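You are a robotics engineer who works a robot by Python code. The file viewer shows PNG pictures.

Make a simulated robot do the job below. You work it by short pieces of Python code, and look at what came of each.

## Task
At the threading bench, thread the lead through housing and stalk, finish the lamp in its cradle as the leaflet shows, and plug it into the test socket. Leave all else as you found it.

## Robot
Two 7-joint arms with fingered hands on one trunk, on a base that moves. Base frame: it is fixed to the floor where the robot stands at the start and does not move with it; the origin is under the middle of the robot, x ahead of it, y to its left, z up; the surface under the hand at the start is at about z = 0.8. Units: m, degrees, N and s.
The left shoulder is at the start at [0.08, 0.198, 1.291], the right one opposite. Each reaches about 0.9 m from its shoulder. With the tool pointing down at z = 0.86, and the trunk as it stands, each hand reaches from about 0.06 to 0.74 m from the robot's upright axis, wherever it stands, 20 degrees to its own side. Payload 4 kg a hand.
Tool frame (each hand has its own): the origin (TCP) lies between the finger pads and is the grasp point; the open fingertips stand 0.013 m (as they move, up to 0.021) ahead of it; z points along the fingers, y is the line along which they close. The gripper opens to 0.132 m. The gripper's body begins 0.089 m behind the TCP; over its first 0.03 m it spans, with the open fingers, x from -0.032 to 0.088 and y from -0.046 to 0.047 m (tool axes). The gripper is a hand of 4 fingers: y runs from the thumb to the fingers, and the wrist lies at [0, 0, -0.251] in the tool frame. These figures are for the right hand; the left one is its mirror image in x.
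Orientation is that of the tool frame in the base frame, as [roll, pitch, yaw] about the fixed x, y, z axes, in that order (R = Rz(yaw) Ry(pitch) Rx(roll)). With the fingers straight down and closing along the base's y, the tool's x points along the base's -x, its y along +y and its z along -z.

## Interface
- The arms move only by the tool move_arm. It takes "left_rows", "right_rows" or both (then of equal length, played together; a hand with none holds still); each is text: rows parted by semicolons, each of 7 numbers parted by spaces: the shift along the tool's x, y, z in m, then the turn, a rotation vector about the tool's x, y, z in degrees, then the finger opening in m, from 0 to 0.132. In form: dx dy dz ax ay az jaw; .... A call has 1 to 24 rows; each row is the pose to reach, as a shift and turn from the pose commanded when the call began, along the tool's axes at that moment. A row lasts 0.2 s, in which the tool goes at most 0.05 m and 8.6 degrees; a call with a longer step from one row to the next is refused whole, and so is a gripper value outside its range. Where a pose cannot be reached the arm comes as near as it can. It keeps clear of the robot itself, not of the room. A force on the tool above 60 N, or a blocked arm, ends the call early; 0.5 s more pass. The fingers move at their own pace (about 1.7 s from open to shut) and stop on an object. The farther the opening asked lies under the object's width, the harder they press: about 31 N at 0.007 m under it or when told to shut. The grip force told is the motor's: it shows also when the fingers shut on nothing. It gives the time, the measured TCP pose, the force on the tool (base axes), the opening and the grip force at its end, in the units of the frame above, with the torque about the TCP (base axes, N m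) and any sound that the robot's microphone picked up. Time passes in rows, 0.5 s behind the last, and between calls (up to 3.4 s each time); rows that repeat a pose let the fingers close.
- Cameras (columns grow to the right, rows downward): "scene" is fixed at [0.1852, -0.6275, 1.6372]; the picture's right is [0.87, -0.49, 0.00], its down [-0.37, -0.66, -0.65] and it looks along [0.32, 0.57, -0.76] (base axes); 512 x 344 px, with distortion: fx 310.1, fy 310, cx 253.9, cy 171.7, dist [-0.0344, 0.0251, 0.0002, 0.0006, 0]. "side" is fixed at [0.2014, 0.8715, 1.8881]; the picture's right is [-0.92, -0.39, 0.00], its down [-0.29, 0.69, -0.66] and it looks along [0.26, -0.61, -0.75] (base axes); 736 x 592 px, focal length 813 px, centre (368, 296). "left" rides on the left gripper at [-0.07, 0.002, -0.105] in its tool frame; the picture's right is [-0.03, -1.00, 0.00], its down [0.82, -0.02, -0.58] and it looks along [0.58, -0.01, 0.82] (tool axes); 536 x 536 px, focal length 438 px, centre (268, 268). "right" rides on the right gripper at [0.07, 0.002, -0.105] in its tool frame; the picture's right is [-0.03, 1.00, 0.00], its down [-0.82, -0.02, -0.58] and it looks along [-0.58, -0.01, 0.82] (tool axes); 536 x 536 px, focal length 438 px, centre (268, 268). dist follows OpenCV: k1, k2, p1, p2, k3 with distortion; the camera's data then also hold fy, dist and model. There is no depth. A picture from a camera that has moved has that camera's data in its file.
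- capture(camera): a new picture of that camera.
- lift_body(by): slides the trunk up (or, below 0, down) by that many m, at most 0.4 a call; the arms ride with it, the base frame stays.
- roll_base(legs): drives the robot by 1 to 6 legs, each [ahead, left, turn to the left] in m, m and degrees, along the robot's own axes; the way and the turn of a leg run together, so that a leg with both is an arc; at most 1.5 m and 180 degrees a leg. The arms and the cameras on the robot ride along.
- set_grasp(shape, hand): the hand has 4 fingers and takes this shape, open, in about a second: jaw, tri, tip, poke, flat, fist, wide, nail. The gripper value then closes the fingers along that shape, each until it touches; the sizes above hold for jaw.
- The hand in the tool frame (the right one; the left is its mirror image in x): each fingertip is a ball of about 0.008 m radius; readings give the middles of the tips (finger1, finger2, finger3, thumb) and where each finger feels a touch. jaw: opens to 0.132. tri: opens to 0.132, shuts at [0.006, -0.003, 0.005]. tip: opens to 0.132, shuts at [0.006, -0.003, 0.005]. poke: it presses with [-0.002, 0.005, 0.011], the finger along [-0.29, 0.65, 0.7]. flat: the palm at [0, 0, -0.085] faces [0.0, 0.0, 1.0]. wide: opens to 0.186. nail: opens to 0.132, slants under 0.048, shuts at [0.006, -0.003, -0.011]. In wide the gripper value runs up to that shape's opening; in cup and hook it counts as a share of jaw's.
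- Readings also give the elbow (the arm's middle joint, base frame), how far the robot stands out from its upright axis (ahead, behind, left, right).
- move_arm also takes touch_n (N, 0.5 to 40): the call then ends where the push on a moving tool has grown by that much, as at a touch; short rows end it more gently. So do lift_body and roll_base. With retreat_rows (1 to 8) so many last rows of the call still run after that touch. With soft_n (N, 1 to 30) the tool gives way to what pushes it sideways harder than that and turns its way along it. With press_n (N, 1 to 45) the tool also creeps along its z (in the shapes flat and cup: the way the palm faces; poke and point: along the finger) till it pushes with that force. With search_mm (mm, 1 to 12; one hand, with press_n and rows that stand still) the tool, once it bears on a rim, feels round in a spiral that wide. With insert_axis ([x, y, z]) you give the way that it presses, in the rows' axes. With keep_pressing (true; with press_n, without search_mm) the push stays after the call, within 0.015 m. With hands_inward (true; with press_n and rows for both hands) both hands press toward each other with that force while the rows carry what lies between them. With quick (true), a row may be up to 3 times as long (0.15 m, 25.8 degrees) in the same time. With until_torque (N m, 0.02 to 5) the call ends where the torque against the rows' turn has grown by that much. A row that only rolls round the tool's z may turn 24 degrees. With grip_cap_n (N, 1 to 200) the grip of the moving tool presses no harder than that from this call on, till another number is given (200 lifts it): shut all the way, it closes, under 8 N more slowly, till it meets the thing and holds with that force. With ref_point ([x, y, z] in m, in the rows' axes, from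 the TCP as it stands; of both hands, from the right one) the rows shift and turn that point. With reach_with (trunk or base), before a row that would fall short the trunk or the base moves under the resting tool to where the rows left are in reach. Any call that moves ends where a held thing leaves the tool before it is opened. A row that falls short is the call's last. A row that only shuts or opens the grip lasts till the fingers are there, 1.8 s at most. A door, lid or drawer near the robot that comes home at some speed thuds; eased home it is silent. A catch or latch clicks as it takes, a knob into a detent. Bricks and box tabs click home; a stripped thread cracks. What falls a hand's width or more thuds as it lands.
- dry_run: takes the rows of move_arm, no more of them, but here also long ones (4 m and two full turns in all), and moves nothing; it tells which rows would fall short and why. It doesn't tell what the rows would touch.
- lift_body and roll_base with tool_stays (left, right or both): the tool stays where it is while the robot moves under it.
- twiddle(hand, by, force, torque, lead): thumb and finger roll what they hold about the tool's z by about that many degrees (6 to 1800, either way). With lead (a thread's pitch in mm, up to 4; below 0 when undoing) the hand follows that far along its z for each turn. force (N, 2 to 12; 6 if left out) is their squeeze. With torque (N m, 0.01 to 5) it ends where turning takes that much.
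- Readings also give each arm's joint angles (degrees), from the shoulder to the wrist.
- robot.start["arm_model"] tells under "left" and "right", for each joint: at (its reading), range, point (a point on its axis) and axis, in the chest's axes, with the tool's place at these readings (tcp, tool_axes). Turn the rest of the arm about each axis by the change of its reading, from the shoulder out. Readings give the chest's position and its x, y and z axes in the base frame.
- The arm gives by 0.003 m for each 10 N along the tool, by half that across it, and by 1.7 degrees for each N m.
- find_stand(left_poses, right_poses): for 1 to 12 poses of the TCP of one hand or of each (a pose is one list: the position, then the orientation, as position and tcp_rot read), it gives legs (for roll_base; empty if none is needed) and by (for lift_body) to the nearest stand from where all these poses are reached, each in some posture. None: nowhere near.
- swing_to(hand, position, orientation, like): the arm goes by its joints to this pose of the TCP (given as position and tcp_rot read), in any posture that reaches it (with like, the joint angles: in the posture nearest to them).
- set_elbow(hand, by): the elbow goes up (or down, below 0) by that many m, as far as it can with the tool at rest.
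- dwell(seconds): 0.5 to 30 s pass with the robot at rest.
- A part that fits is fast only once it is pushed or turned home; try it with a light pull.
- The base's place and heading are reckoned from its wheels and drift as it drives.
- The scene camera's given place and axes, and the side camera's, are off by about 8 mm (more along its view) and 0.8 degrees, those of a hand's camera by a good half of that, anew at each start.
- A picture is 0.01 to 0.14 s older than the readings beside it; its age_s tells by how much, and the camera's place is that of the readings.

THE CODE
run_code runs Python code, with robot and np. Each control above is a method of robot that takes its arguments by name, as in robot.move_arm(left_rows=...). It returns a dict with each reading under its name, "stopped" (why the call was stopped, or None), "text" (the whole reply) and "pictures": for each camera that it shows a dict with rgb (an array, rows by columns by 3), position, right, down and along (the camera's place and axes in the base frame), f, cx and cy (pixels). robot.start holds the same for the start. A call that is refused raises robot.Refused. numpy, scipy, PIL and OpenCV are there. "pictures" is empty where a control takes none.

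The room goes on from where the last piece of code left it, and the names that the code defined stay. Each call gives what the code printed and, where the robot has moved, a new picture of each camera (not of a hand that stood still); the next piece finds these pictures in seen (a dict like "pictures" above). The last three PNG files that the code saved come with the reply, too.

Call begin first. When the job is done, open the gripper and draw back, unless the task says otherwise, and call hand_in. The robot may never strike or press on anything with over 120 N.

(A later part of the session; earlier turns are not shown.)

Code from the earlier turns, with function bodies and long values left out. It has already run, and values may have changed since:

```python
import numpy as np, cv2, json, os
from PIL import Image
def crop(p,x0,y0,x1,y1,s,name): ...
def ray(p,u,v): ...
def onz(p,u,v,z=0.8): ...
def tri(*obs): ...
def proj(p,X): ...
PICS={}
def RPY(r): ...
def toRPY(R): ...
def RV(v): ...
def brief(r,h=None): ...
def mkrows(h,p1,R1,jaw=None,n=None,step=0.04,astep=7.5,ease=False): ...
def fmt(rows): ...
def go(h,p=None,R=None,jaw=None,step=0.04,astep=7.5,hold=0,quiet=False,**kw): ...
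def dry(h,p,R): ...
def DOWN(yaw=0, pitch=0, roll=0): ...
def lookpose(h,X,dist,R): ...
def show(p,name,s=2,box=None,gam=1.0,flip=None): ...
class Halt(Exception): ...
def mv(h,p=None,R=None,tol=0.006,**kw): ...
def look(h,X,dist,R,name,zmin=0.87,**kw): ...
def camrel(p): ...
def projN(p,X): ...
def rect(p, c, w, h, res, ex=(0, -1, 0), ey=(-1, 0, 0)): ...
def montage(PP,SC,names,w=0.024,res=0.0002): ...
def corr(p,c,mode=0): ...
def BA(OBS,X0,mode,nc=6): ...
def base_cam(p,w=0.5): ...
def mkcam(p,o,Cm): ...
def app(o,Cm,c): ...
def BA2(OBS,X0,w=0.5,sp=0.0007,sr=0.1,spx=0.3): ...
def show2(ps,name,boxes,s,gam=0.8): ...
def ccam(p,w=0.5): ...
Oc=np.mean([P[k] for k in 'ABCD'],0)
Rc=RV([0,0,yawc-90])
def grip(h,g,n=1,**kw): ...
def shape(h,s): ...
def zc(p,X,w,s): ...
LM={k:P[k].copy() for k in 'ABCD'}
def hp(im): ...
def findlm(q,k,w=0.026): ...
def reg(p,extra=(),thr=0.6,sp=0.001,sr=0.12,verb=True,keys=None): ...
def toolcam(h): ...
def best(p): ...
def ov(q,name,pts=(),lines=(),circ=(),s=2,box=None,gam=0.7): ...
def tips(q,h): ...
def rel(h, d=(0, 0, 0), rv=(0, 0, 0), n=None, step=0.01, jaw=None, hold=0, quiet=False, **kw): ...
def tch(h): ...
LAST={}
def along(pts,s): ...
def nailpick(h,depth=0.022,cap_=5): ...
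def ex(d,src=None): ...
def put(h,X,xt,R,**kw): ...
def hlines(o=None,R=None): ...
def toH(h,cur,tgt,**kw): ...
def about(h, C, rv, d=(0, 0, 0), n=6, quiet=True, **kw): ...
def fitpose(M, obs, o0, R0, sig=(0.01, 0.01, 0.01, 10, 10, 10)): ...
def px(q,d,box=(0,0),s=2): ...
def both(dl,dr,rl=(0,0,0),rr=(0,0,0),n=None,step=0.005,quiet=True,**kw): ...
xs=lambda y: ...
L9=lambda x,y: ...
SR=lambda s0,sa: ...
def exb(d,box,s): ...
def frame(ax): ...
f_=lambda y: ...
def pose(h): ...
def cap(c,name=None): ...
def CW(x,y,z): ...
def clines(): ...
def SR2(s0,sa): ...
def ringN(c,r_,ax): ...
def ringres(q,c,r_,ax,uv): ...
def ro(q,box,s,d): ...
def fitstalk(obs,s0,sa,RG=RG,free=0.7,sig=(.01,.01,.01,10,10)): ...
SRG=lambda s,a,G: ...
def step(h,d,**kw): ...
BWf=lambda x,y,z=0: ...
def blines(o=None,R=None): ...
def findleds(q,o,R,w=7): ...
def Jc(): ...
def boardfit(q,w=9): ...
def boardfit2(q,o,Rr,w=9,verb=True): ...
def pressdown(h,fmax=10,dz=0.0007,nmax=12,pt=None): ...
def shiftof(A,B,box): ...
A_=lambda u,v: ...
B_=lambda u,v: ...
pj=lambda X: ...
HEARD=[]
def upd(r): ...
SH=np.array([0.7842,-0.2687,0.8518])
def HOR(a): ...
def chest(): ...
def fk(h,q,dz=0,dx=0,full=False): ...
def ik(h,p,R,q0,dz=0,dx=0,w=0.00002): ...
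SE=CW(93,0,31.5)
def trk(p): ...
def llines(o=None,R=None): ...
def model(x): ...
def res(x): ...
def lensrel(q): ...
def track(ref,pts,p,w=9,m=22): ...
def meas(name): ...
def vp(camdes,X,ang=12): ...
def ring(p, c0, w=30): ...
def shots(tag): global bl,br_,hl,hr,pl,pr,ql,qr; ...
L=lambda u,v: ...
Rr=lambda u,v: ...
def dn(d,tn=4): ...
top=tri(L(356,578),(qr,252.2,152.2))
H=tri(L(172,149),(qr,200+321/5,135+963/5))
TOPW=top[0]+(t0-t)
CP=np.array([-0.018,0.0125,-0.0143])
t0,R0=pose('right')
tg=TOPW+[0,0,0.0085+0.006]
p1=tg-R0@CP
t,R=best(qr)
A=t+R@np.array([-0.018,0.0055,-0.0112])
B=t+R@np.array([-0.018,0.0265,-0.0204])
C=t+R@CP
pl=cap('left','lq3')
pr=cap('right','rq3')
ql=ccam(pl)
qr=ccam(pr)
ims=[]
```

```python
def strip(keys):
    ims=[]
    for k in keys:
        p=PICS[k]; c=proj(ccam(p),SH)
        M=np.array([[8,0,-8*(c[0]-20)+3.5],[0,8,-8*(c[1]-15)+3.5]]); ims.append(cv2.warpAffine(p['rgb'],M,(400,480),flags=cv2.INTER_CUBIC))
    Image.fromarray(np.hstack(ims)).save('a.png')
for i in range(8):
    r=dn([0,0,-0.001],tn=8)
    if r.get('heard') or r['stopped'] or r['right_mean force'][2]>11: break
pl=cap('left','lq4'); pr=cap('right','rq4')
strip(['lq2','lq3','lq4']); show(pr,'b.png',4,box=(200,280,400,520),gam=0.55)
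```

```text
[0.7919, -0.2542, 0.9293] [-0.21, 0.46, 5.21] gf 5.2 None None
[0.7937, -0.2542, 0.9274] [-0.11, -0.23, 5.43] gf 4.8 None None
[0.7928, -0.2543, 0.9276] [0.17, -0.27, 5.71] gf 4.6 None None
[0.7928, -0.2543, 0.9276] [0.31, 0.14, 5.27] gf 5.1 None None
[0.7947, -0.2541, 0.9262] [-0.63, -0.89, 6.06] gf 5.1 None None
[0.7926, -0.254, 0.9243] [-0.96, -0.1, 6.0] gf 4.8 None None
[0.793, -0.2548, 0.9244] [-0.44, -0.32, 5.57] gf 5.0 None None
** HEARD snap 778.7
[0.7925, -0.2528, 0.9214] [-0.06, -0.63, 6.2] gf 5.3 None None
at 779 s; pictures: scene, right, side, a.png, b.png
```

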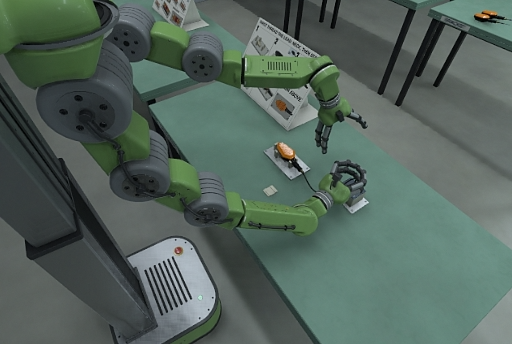

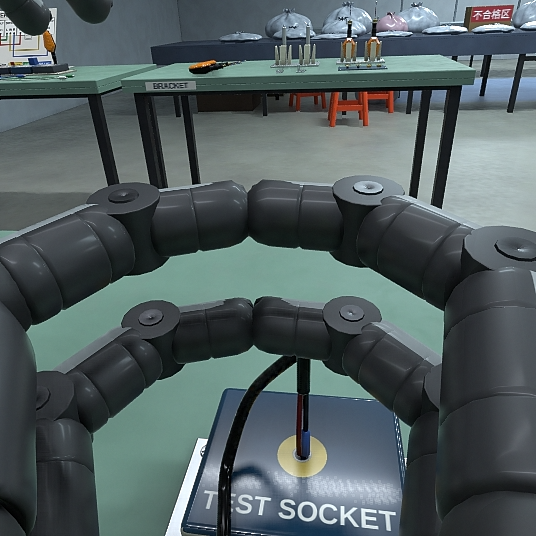

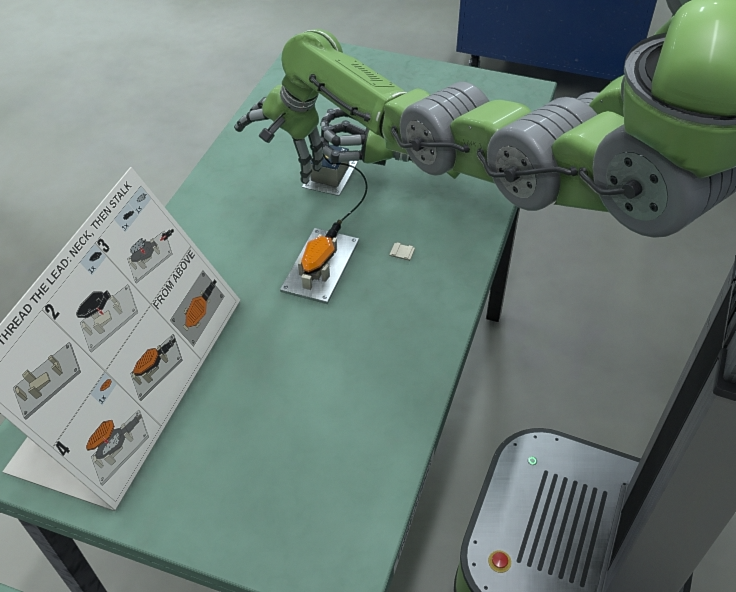

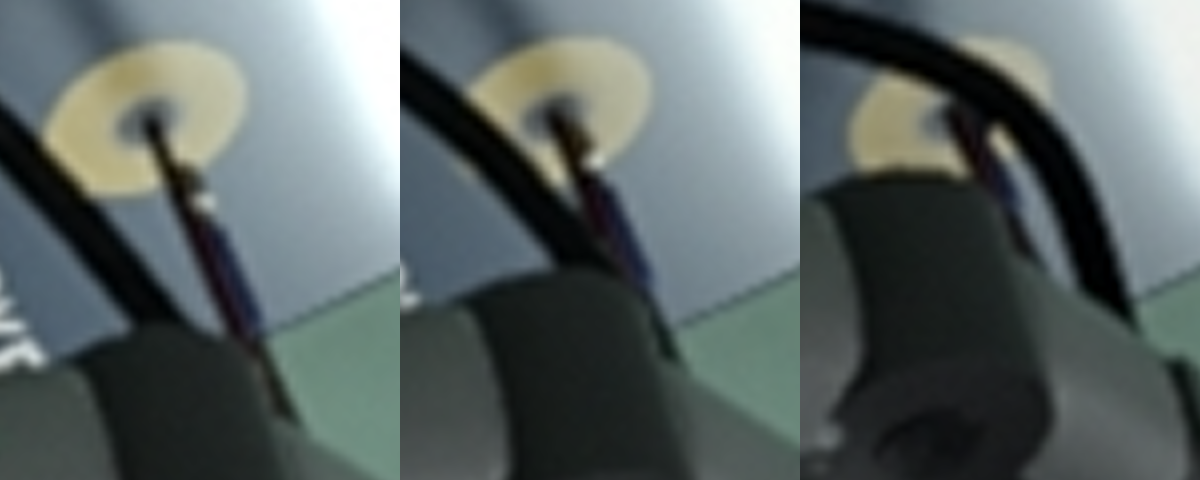

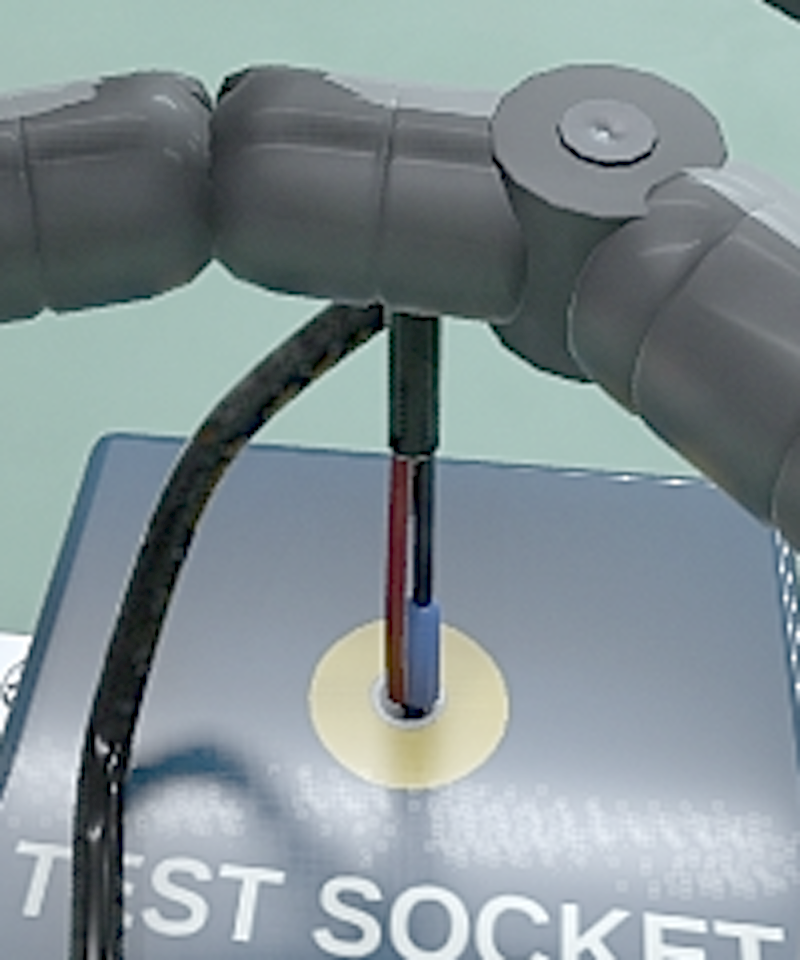

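```python
for i in range(6):
    r=dn([0,0,-0.0008],tn=8)
    if r['stopped'] or r['right_mean force'][2]>9.5: break
pr=cap('right','rq5'); show(pr,'b.png',4,box=(200,280,400,520),gam=0.55)
```

```text
[0.7925, -0.2541, 0.9201] [-0.1, -0.31, 5.37] gf 4.8 None None
[0.7935, -0.2538, 0.9207] [-0.48, -0.11, 5.34] gf 4.9 None None
[0.7934, -0.2539, 0.9203] [-0.52, 0.77, 6.17] gf 5.2 None None
[0.7927, -0.2528, 0.9195] [-1.07, -0.64, 6.53] gf 4.8 None None
[0.7929, -0.253, 0.9191] [-1.09, -0.35, 8.23] gf 4.9 None None
[0.7929, -0.253, 0.9191] [-0.96, -0.4, 8.33] gf 5.3 None None
at 786 s; pictures: scene, side, b.png
```

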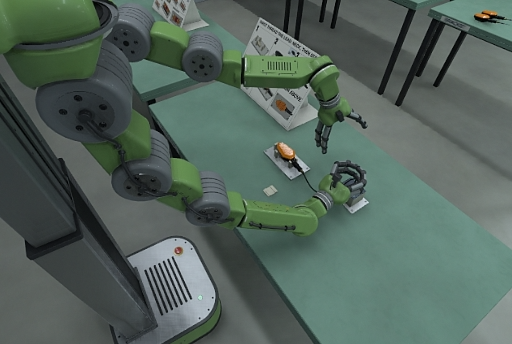

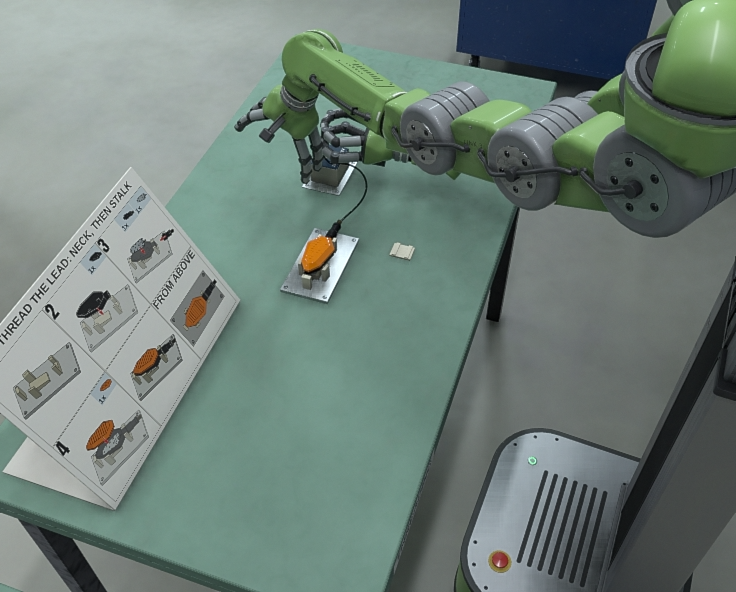

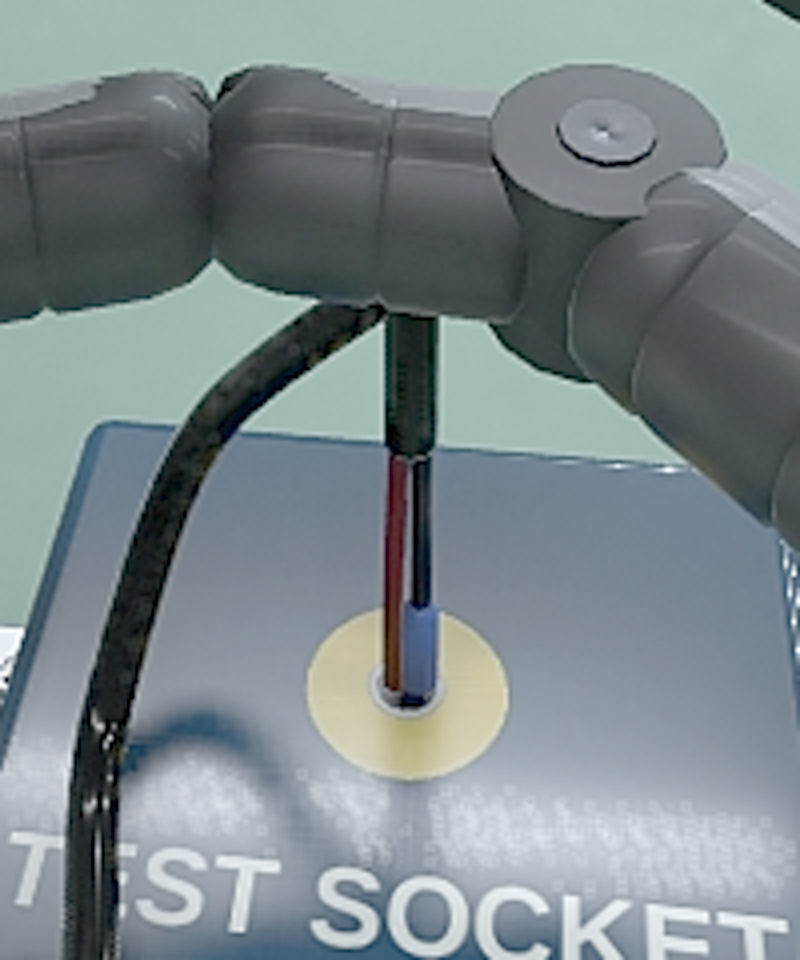

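```python
for i in range(6):
    r=dn([-0.0001,0,-0.0008],tn=8)
    if r['stopped'] or r['right_mean force'][2]>10.8: break
pr=cap('right','rq6'); show(pr,'b.png',4,box=(200,280,400,520),gam=0.55)
for k in ['rq4','rq5','rq6']: print(ring(PICS[k],(302,453),32))
```

```text
[0.7937, -0.2541, 0.9196] [-0.93, 0.16, 10.13] gf 4.9 None None
[0.7924, -0.2531, 0.9186] [-1.26, -0.13, 12.86] gf 4.9 [None, [-0.0216, 0.0071, -0.0131], None, None] None
(array([302.2715, 455.8336]), array([41.4871, 48.7999]))
(array([301.937 , 453.2119]), array([41.9202, 49.5705]))
(array([301.6288, 452.4615]), array([42.1397, 49.8918]))
at 788 s; pictures: scene, side, b.png
```

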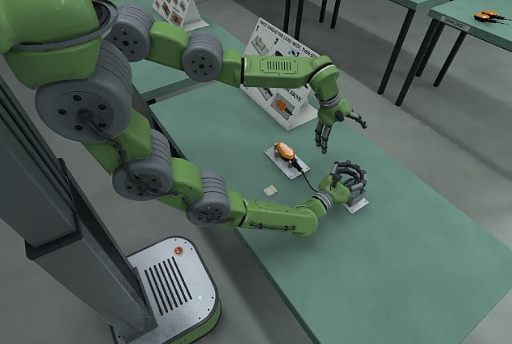

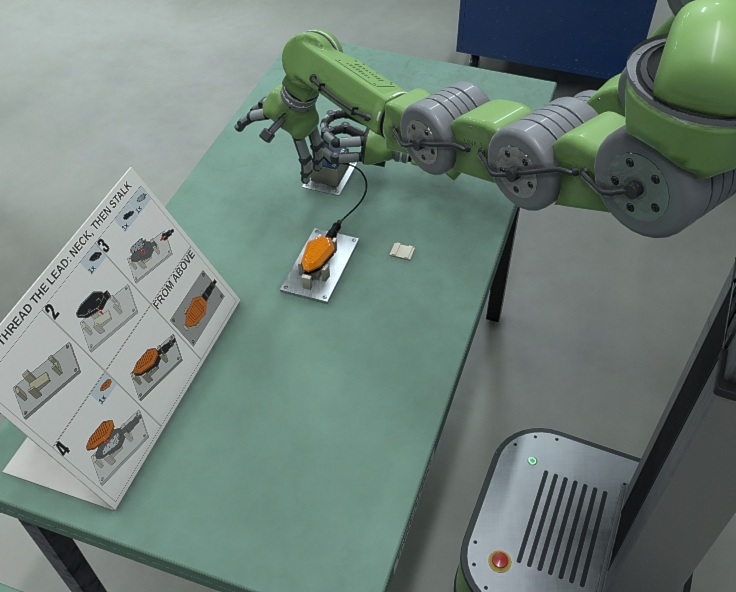

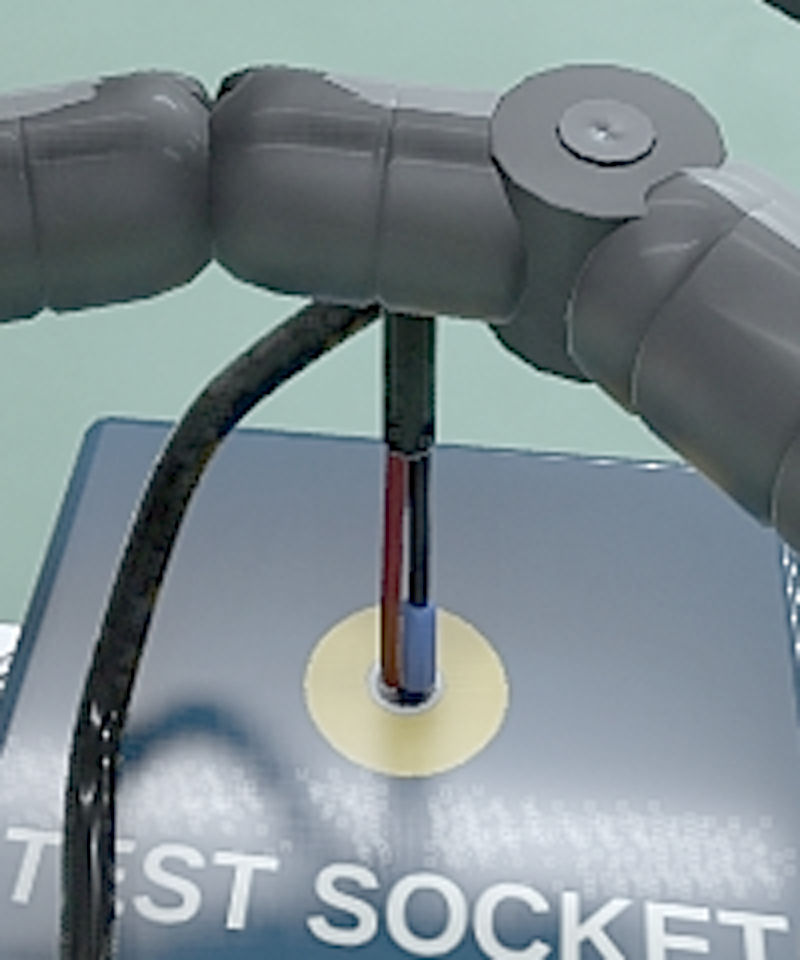

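```python
rel('right',[0,0,0.012],n=6,quiet=True)
rel('right',[0,0,0.035],step=0.01,quiet=True); brief(LAST,'right')
pl=cap('left','lz1'); pr=cap('right','rz1')
show(pl,'a.png',4,box=(70,200,290,450),gam=0.55,flip=True); show(pr,'b.png',3,box=(160,330,420,536),gam=0.55)
print(HEARD)
```

```text
right p [0.7917, -0.2544, 0.9604] r [-13.2, -84.7, -154.6] F [-0.6, -0.5, 0.2] T [0.01, 0.01, 0.0] gap 0.0 gf 4.8 j [16.7, 0.6, 24.3, 46.2, 139.4, -43.0, -29.4]
  t 791.2 stopped None {"right joints allow a turn about the tool's z of": [210.0, -140.0], 'stops so far': 2}
[(686.4, 'snap'), (778.7, 'snap')]
at 791 s; pictures: scene, right, side, a.png, b.png
```

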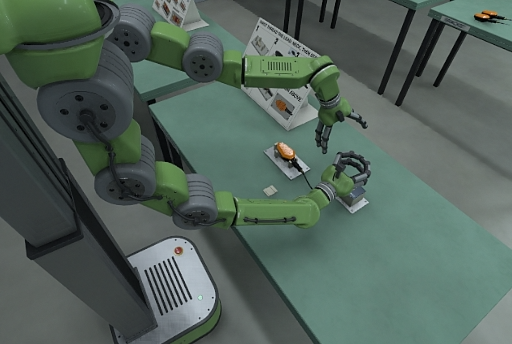

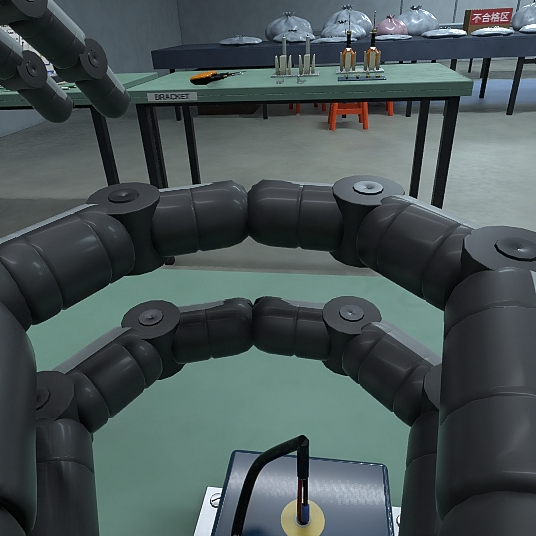

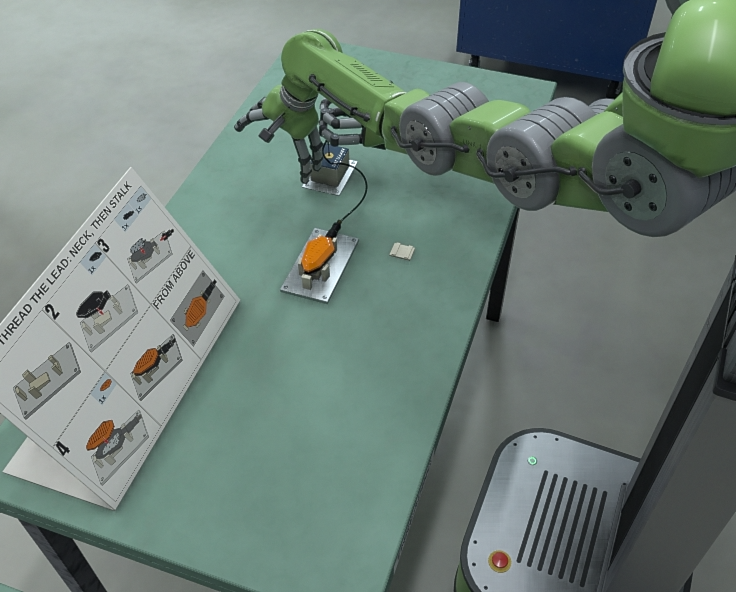

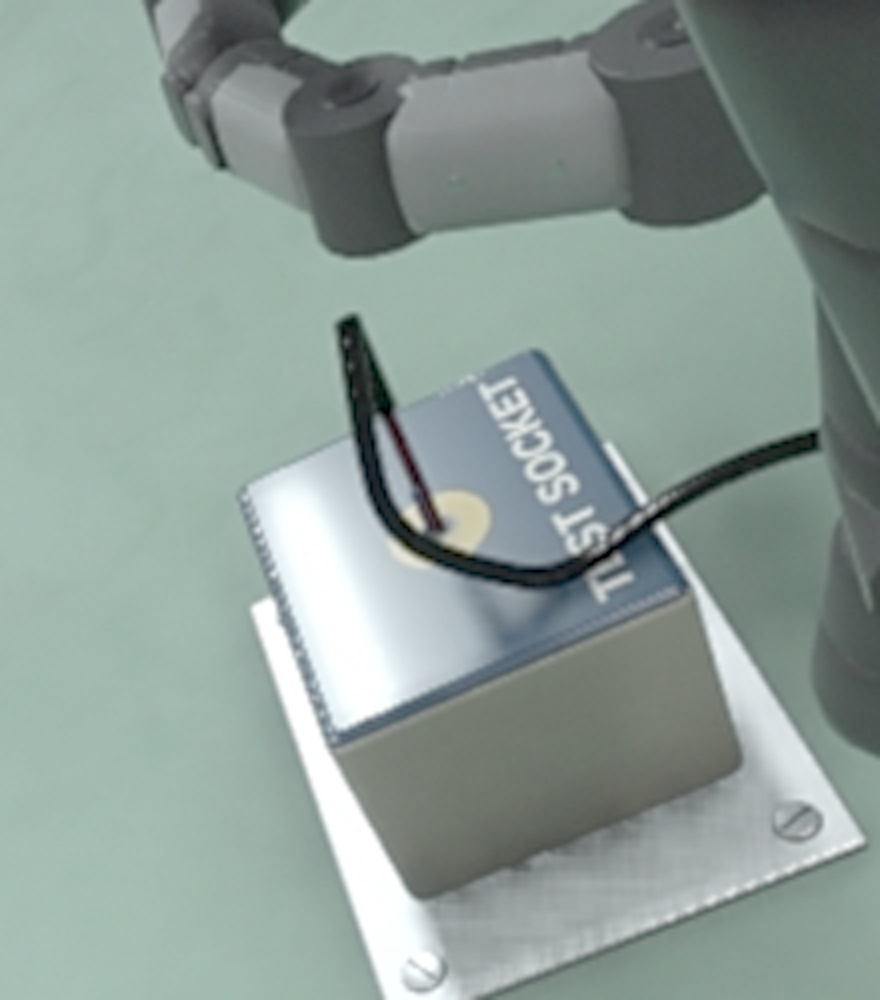

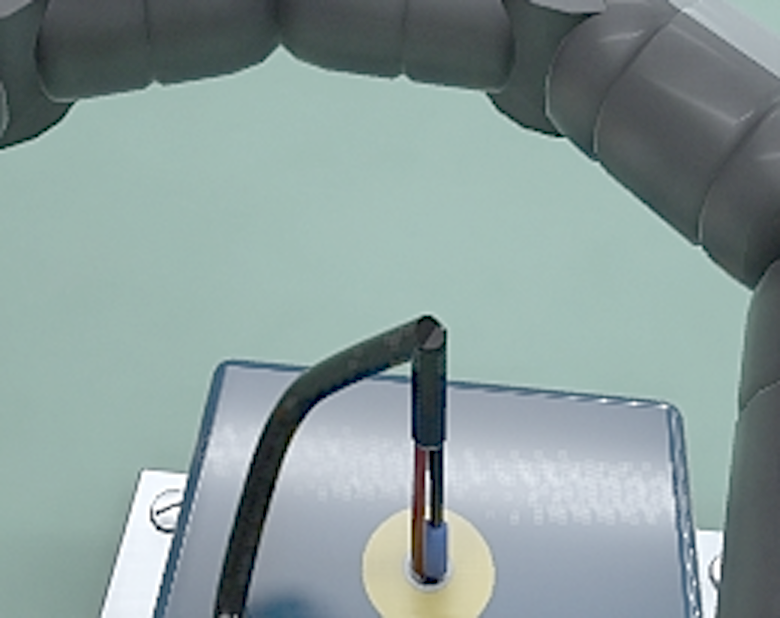

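```python
rel('right',[-0.10,-0.06,0.06],step=0.025,quiet=True)
r=grip('right',0.132,n=3); brief(r,'right')
print([k for k in PICS][-60:])
print(Oc,Rc)
rel('left',[-0.03,0.02,0.04],step=0.025,quiet=True)
Xl=np.array([0.695,-0.04,0.835]); R=DOWN(165,-10)
p=lookpose('left',Xl,0.22,R); print(p); dry('left',p,R)
```

```text
right p [0.6913, -0.3123, 1.0201] r [-13.3, -84.5, -154.6] F [0.5, 0.2, 0.8] T [0.0, -0.02, -0.01] gap 0.1315 gf 0.1 j [32.3, -24.4, 42.3, 64.4, 119.5, -53.3, -1.1]
  t 794.4 stopped None {'left_mean force': [0.04, 0.01, 0.1], 'right_mean force': [0.18, 0.21, 0.03], "right joints allow a turn about the tool's z of": [190.0, -180.0], 'stops so far': 2}
['O3r', 'O4', 'O4r', 'P0', 'P1', 'P2', 'P3', 'P4', 'P5', 'P6', 'P7', 'P8', 'P9', 'P10', 'P11', 'P12', 'Q0', 'r0', 'lp1', 'rp1', 'lp2', 'rp2', 'lp3', 'rp3', 'lp4', 'rp4', 'lp5', 'rp5', 'lp6', 'rp6', 'lp7', 'rp7', 'lp8', 'rp8', 'lp9', 'rp9', 'lp10', 'rp10', 'lp11', 'rp11', 'lp12', 'rp12', 'lp13', 'rp13', 'lp14', 'rp14', 'lp15', 'rp15', 'lq1', 'rq1', 'lq2', 'rq2', 'lq3', 'rq3', 'lq4', 'rq4', 'rq5', 'rq6', 'lz1', 'rz1']
[ 0.6941 -0.0317  0.8   ] [[ 0.0664  0.9978  0.    ]
 [-0.9978  0.0664 -0.    ]
 [-0.      0.      1.    ]]
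[ 0.6529 -0.0296  0.9183]
every row is in reach
left fingertips at the last pose, as now bent (base frame): [[0.616, -0.097, 0.916], [0.65, -0.106, 0.909], [0.689, 0.037, 0.91], [0.653, 0.046, 0.917]]
at 795 s; pictures: scene, right, left, side
```

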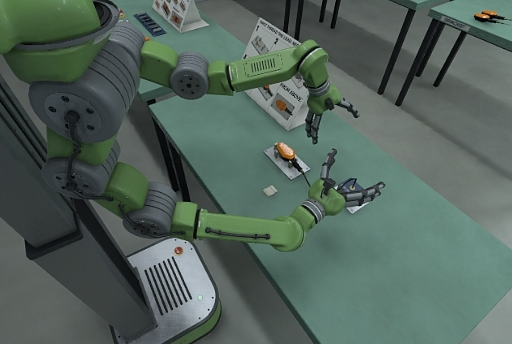

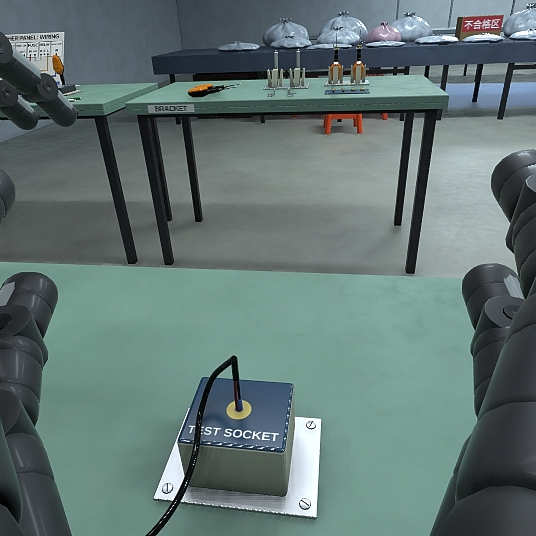

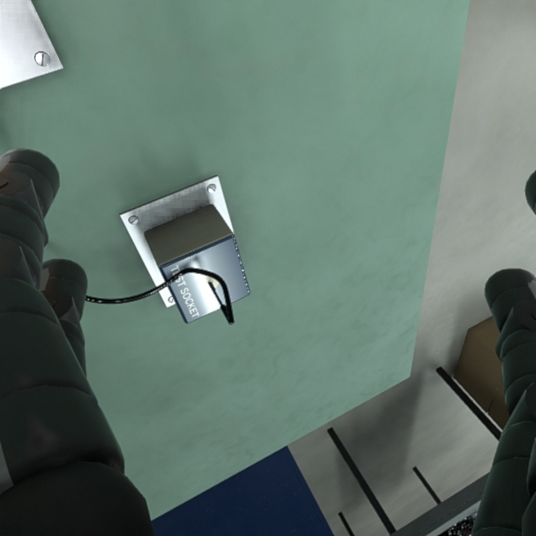

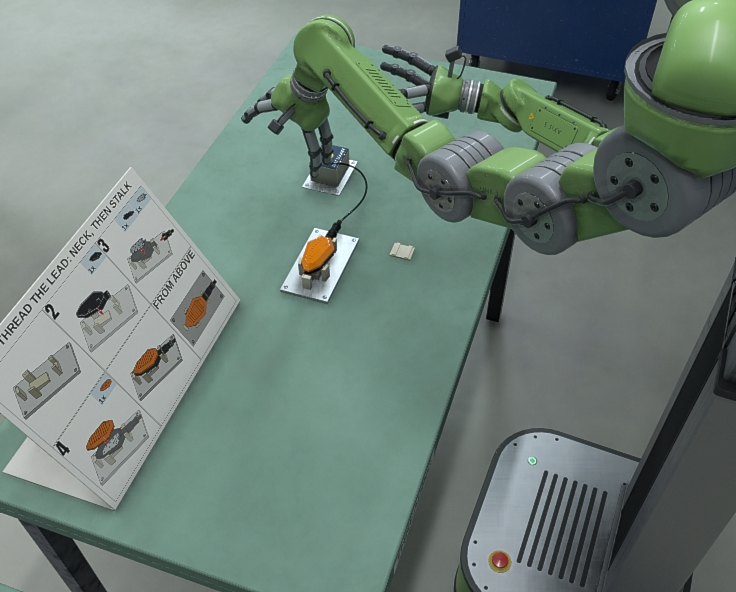

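```python
mv('left',np.array([0.66,-0.02,1.0]),DOWN(165,-10),step=0.03)
p1=look('left',Xl,0.23,DOWN(165,-10),'fin1',step=0.03)
p2=look('left',np.array([0.695,-0.045,0.835]),0.2,DOWN(165,22),'fin2',zmin=0.885,step=0.02)
show(p1,'a.png',2,gam=0.7,flip=True); show(p2,'b.png',2,gam=0.7,flip=True)
show(PICS['Q0'],'c.png',2,gam=0.7,flip=True)
```

```text
fin1 [ 0.6504 -0.0292  0.9269] err 0.0018 [-25.2, 39.6, 9.2, 50.1, 128.4, 139.4, 46.6]
fin2 [ 0.6106 -0.0207  0.8869] err 0.0040 [-29.9, 4.2, 11.3, 93.2, 141.5, 105.5, 70.4]
at 802 s; pictures: scene, left, side, a.png, b.png, c.png
```

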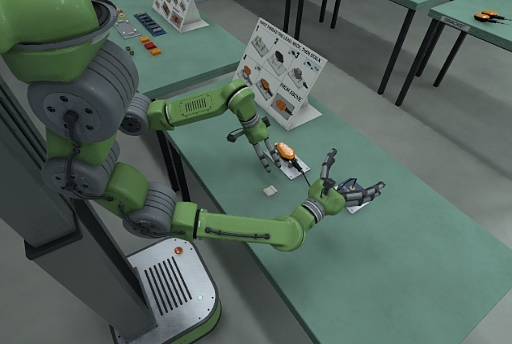

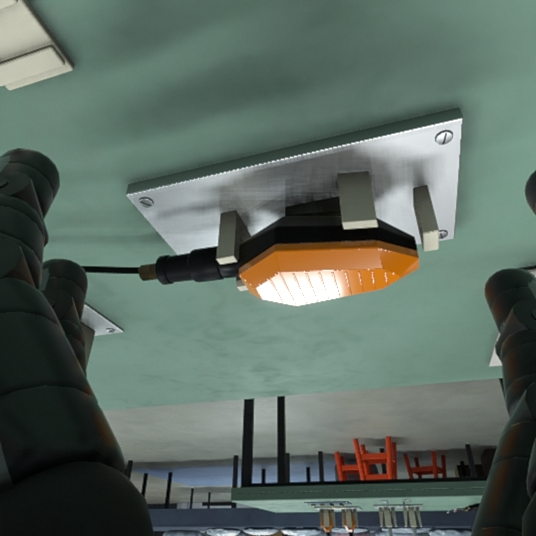

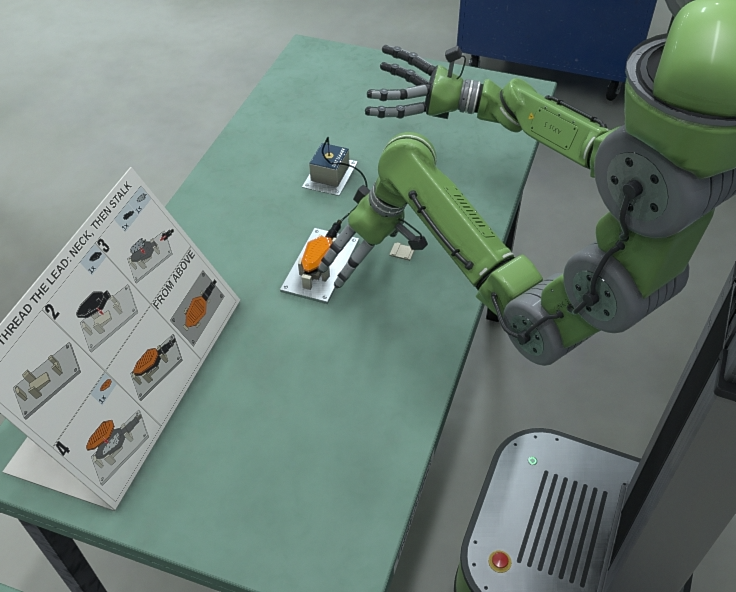

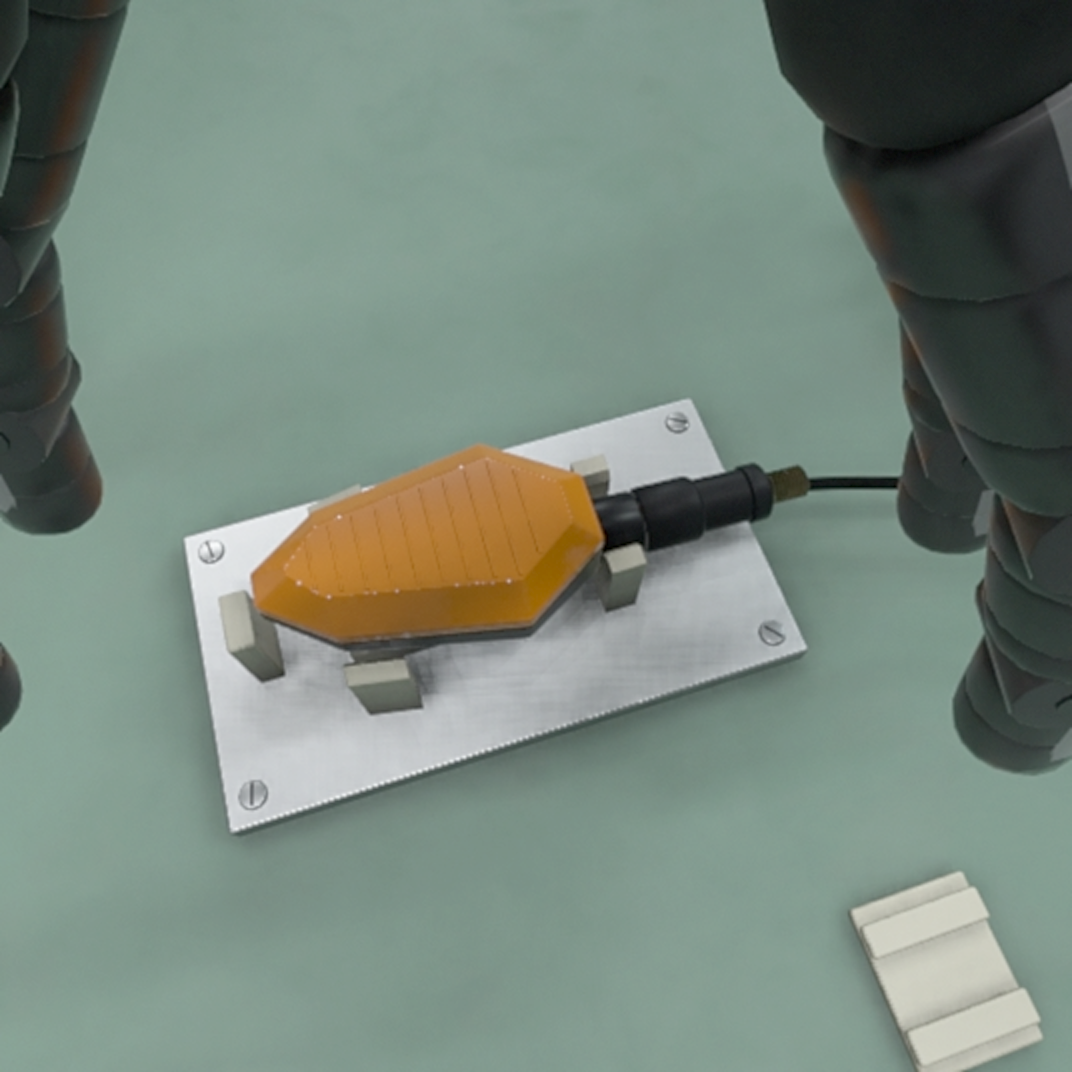

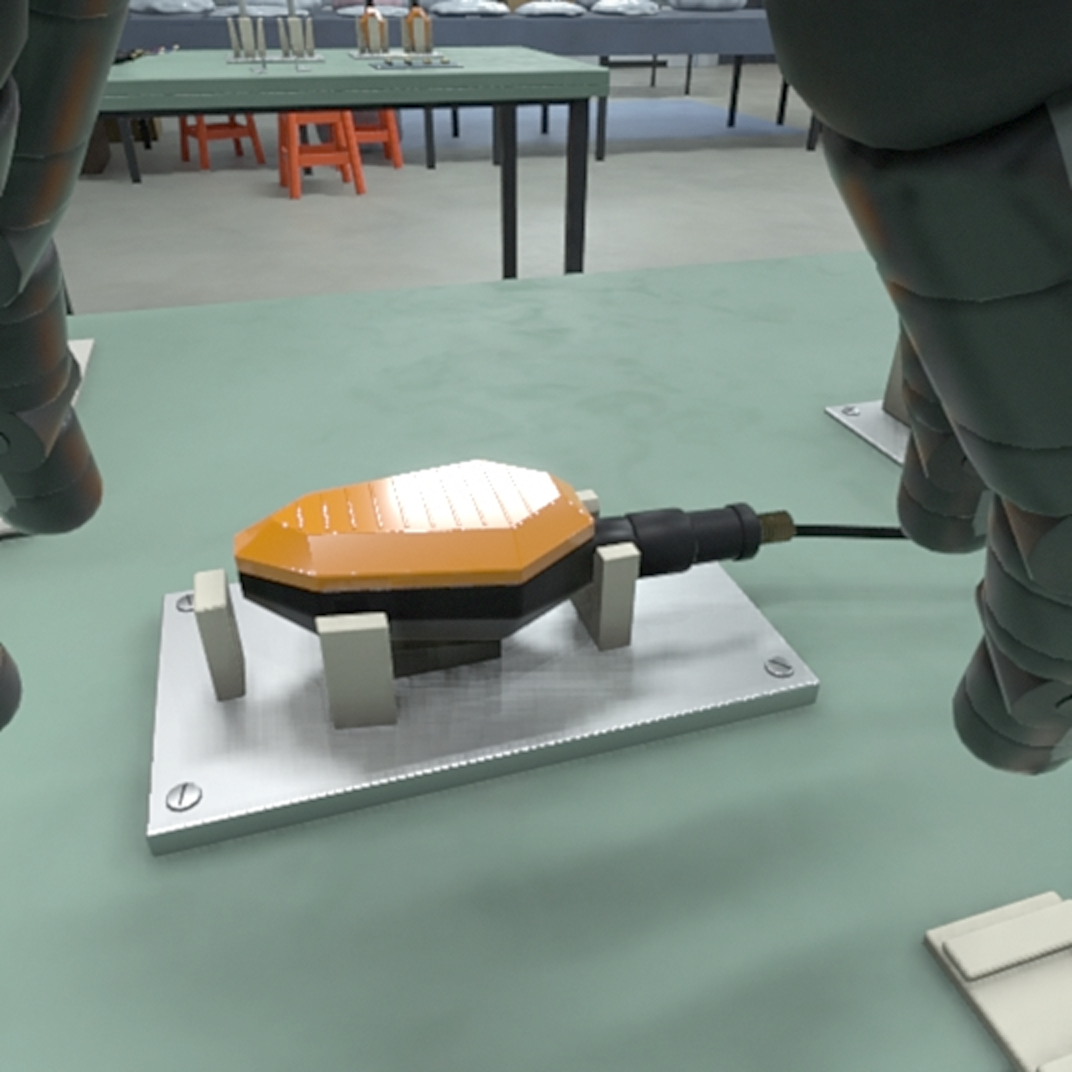

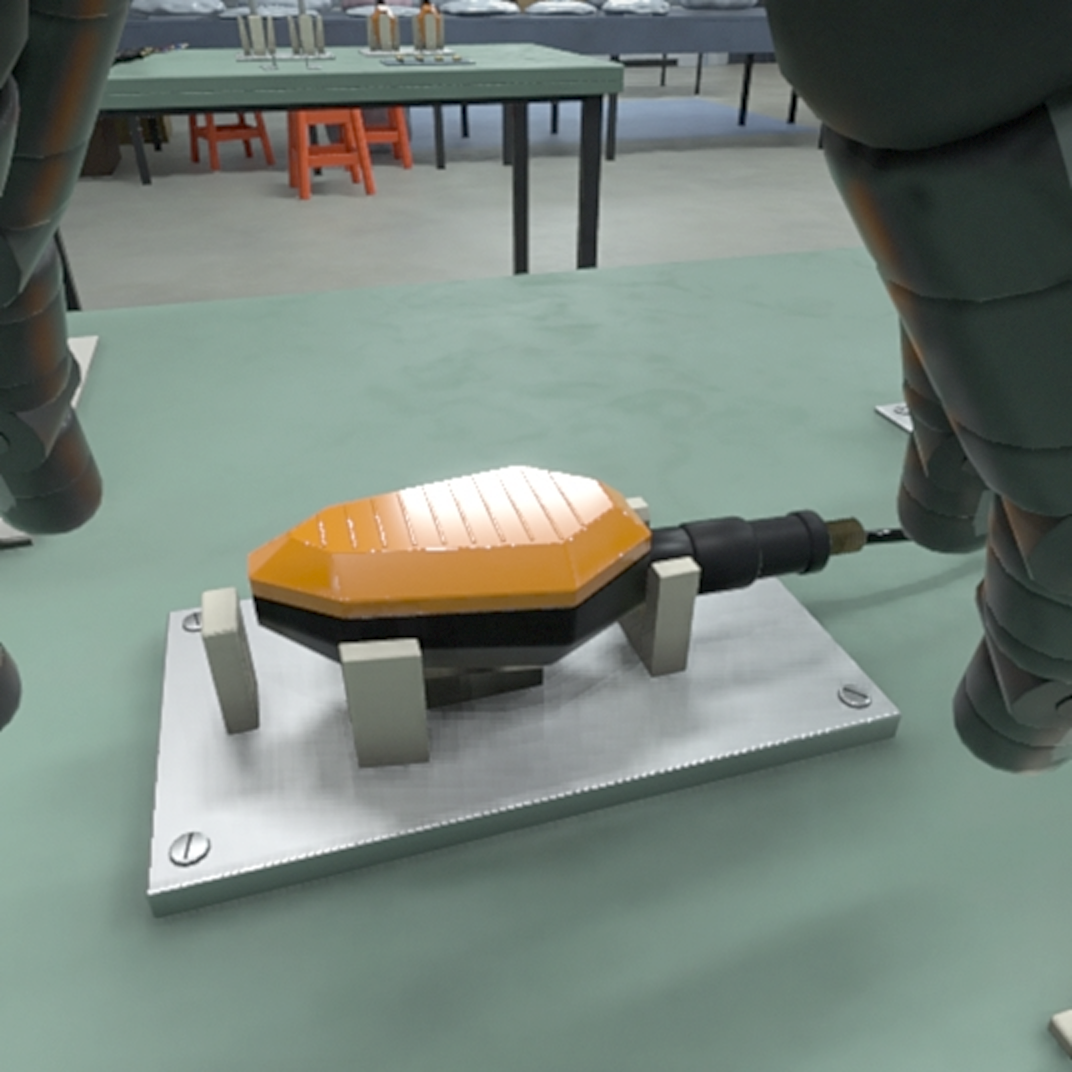

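```python
q1=reg(p1); q2=reg(p2); q0_=reg(PICS['Q0'])
F=lambda q,u,v:(q,536-u/2,536-v/2)
loc=lambda X:(Rc.T@(X-Oc)*1000).round(1)
se=tri(F(q1,806,482),F(q2,793,526)); print('stalk end',loc(se[0]),se[1],'before',loc(SE))
print('Q0 stalk end', loc(onz(*F(q0_,863,535),z=se[0][2])))
ov(q1,'a.png',lines=[[CW(-70,0,45),CW(100,0,45)],[CW(40,0,31),CW(120,0,31)]],s=3,box=(110,170,450,380))
for k in LM: print(k,loc(LM[k]))
```

```text
reg [('A', 0.71), ('B', 0.75), ('C', 0.79), ('D', 0.82)] shift [-0.9 -1.1 -0.7] rot [ 0.06 -0.09 -0.01] res [ 0.1 -0.  -0.1 -0.1 -0.   0.1 -0.1 -0.1]
reg [('A', 0.81), ('B', 0.64), ('C', 0.73)] shift [ 0.9 -1.2 -0.1] rot [-0.05 -0.05  0.01] res [-0.1 -0.  -0.   0.1  0.1 -0. ]
reg [('A', 0.82), ('B', 0.67), ('C', 0.71)] shift [ 0.8 -0.7 -0.7] rot [-0.    0.01 -0.02] res [-0.2  0.1  0.2 -0.1  0.  -0. ]
stalk end [94.4 -3.9 30.5] [0.37, 0.37] before [93.   0.  31.5]
Q0 stalk end [95.1 -3.  30.5]
A [-74.4 -37.    9.6]
B [-74.4  37.    9.6]
C [ 74.4 -37.    9.6]
D [74.4 37.   9.7]
at 802 s; pictures: a.png
```

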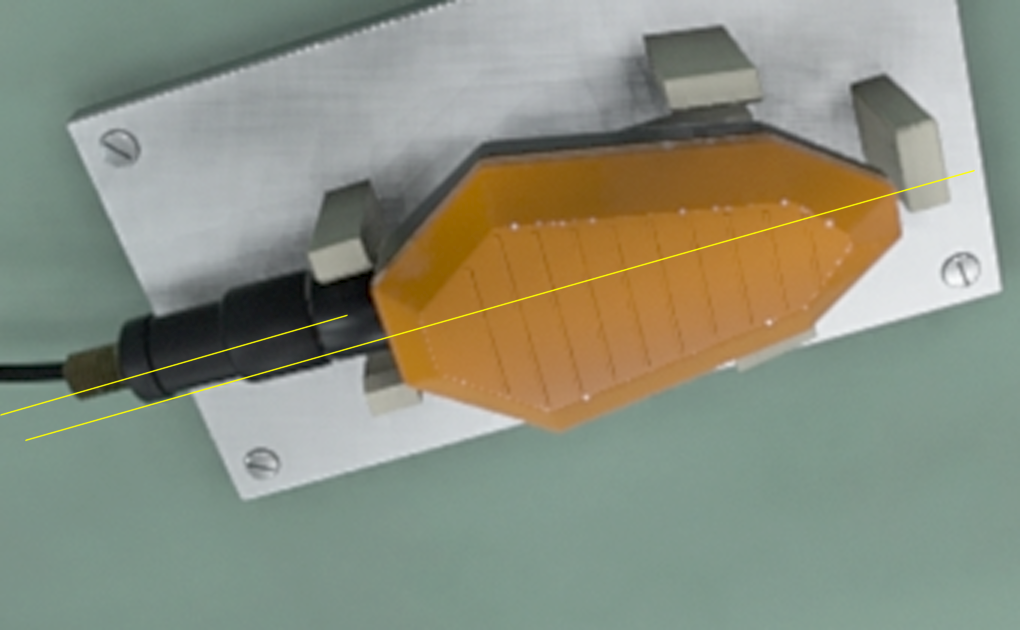

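```python
rel('left',[-0.02,0.0,0.08],step=0.02,quiet=True)
rel('left',[-0.06,0.10,0.08],step=0.03,quiet=True)
r=upd(robot.dwell(seconds=8)); brief(r)
pr=cap('right'); ps=cap('side'); pc=cap('scene')
show(pr,'a.png',4,box=(140,330,340,530),gam=0.7); show(ps,'b.png',4,box=(250,110,450,320)); show(pc,'c.png',5,box=(240,120,400,240))
print(HEARD)
```

```text
left p [0.5276, 0.0776, 1.0475] r [179.8, -21.9, -15.1] F [-0.1, 1.2, -0.9] T [0.0, 0.0, -0.01] gap 0.1319 gf 0.2 j [-20.4, -20.7, 45.1, 112.6, 113.1, 153.8, 28.8]
right p [0.6913, -0.3119, 1.0217] r [-13.0, -84.6, -155.0] F [0.2, 0.6, 0.1] T [0.0, 0.04, 0.0] gap 0.1315 gf 0.0 j [32.2, -24.2, 42.2, 64.2, 119.5, -53.3, -1.1]
  t 813.1 stopped None {'left_mean force': [-0.01, -0.11, 0.02], 'right_mean force': [0.07, 0.03, 0.07], 'stops so far': 2}
[(686.4, 'snap'), (778.7, 'snap')]
at 813 s; pictures: scene, left, side, a.png, b.png, c.png
```

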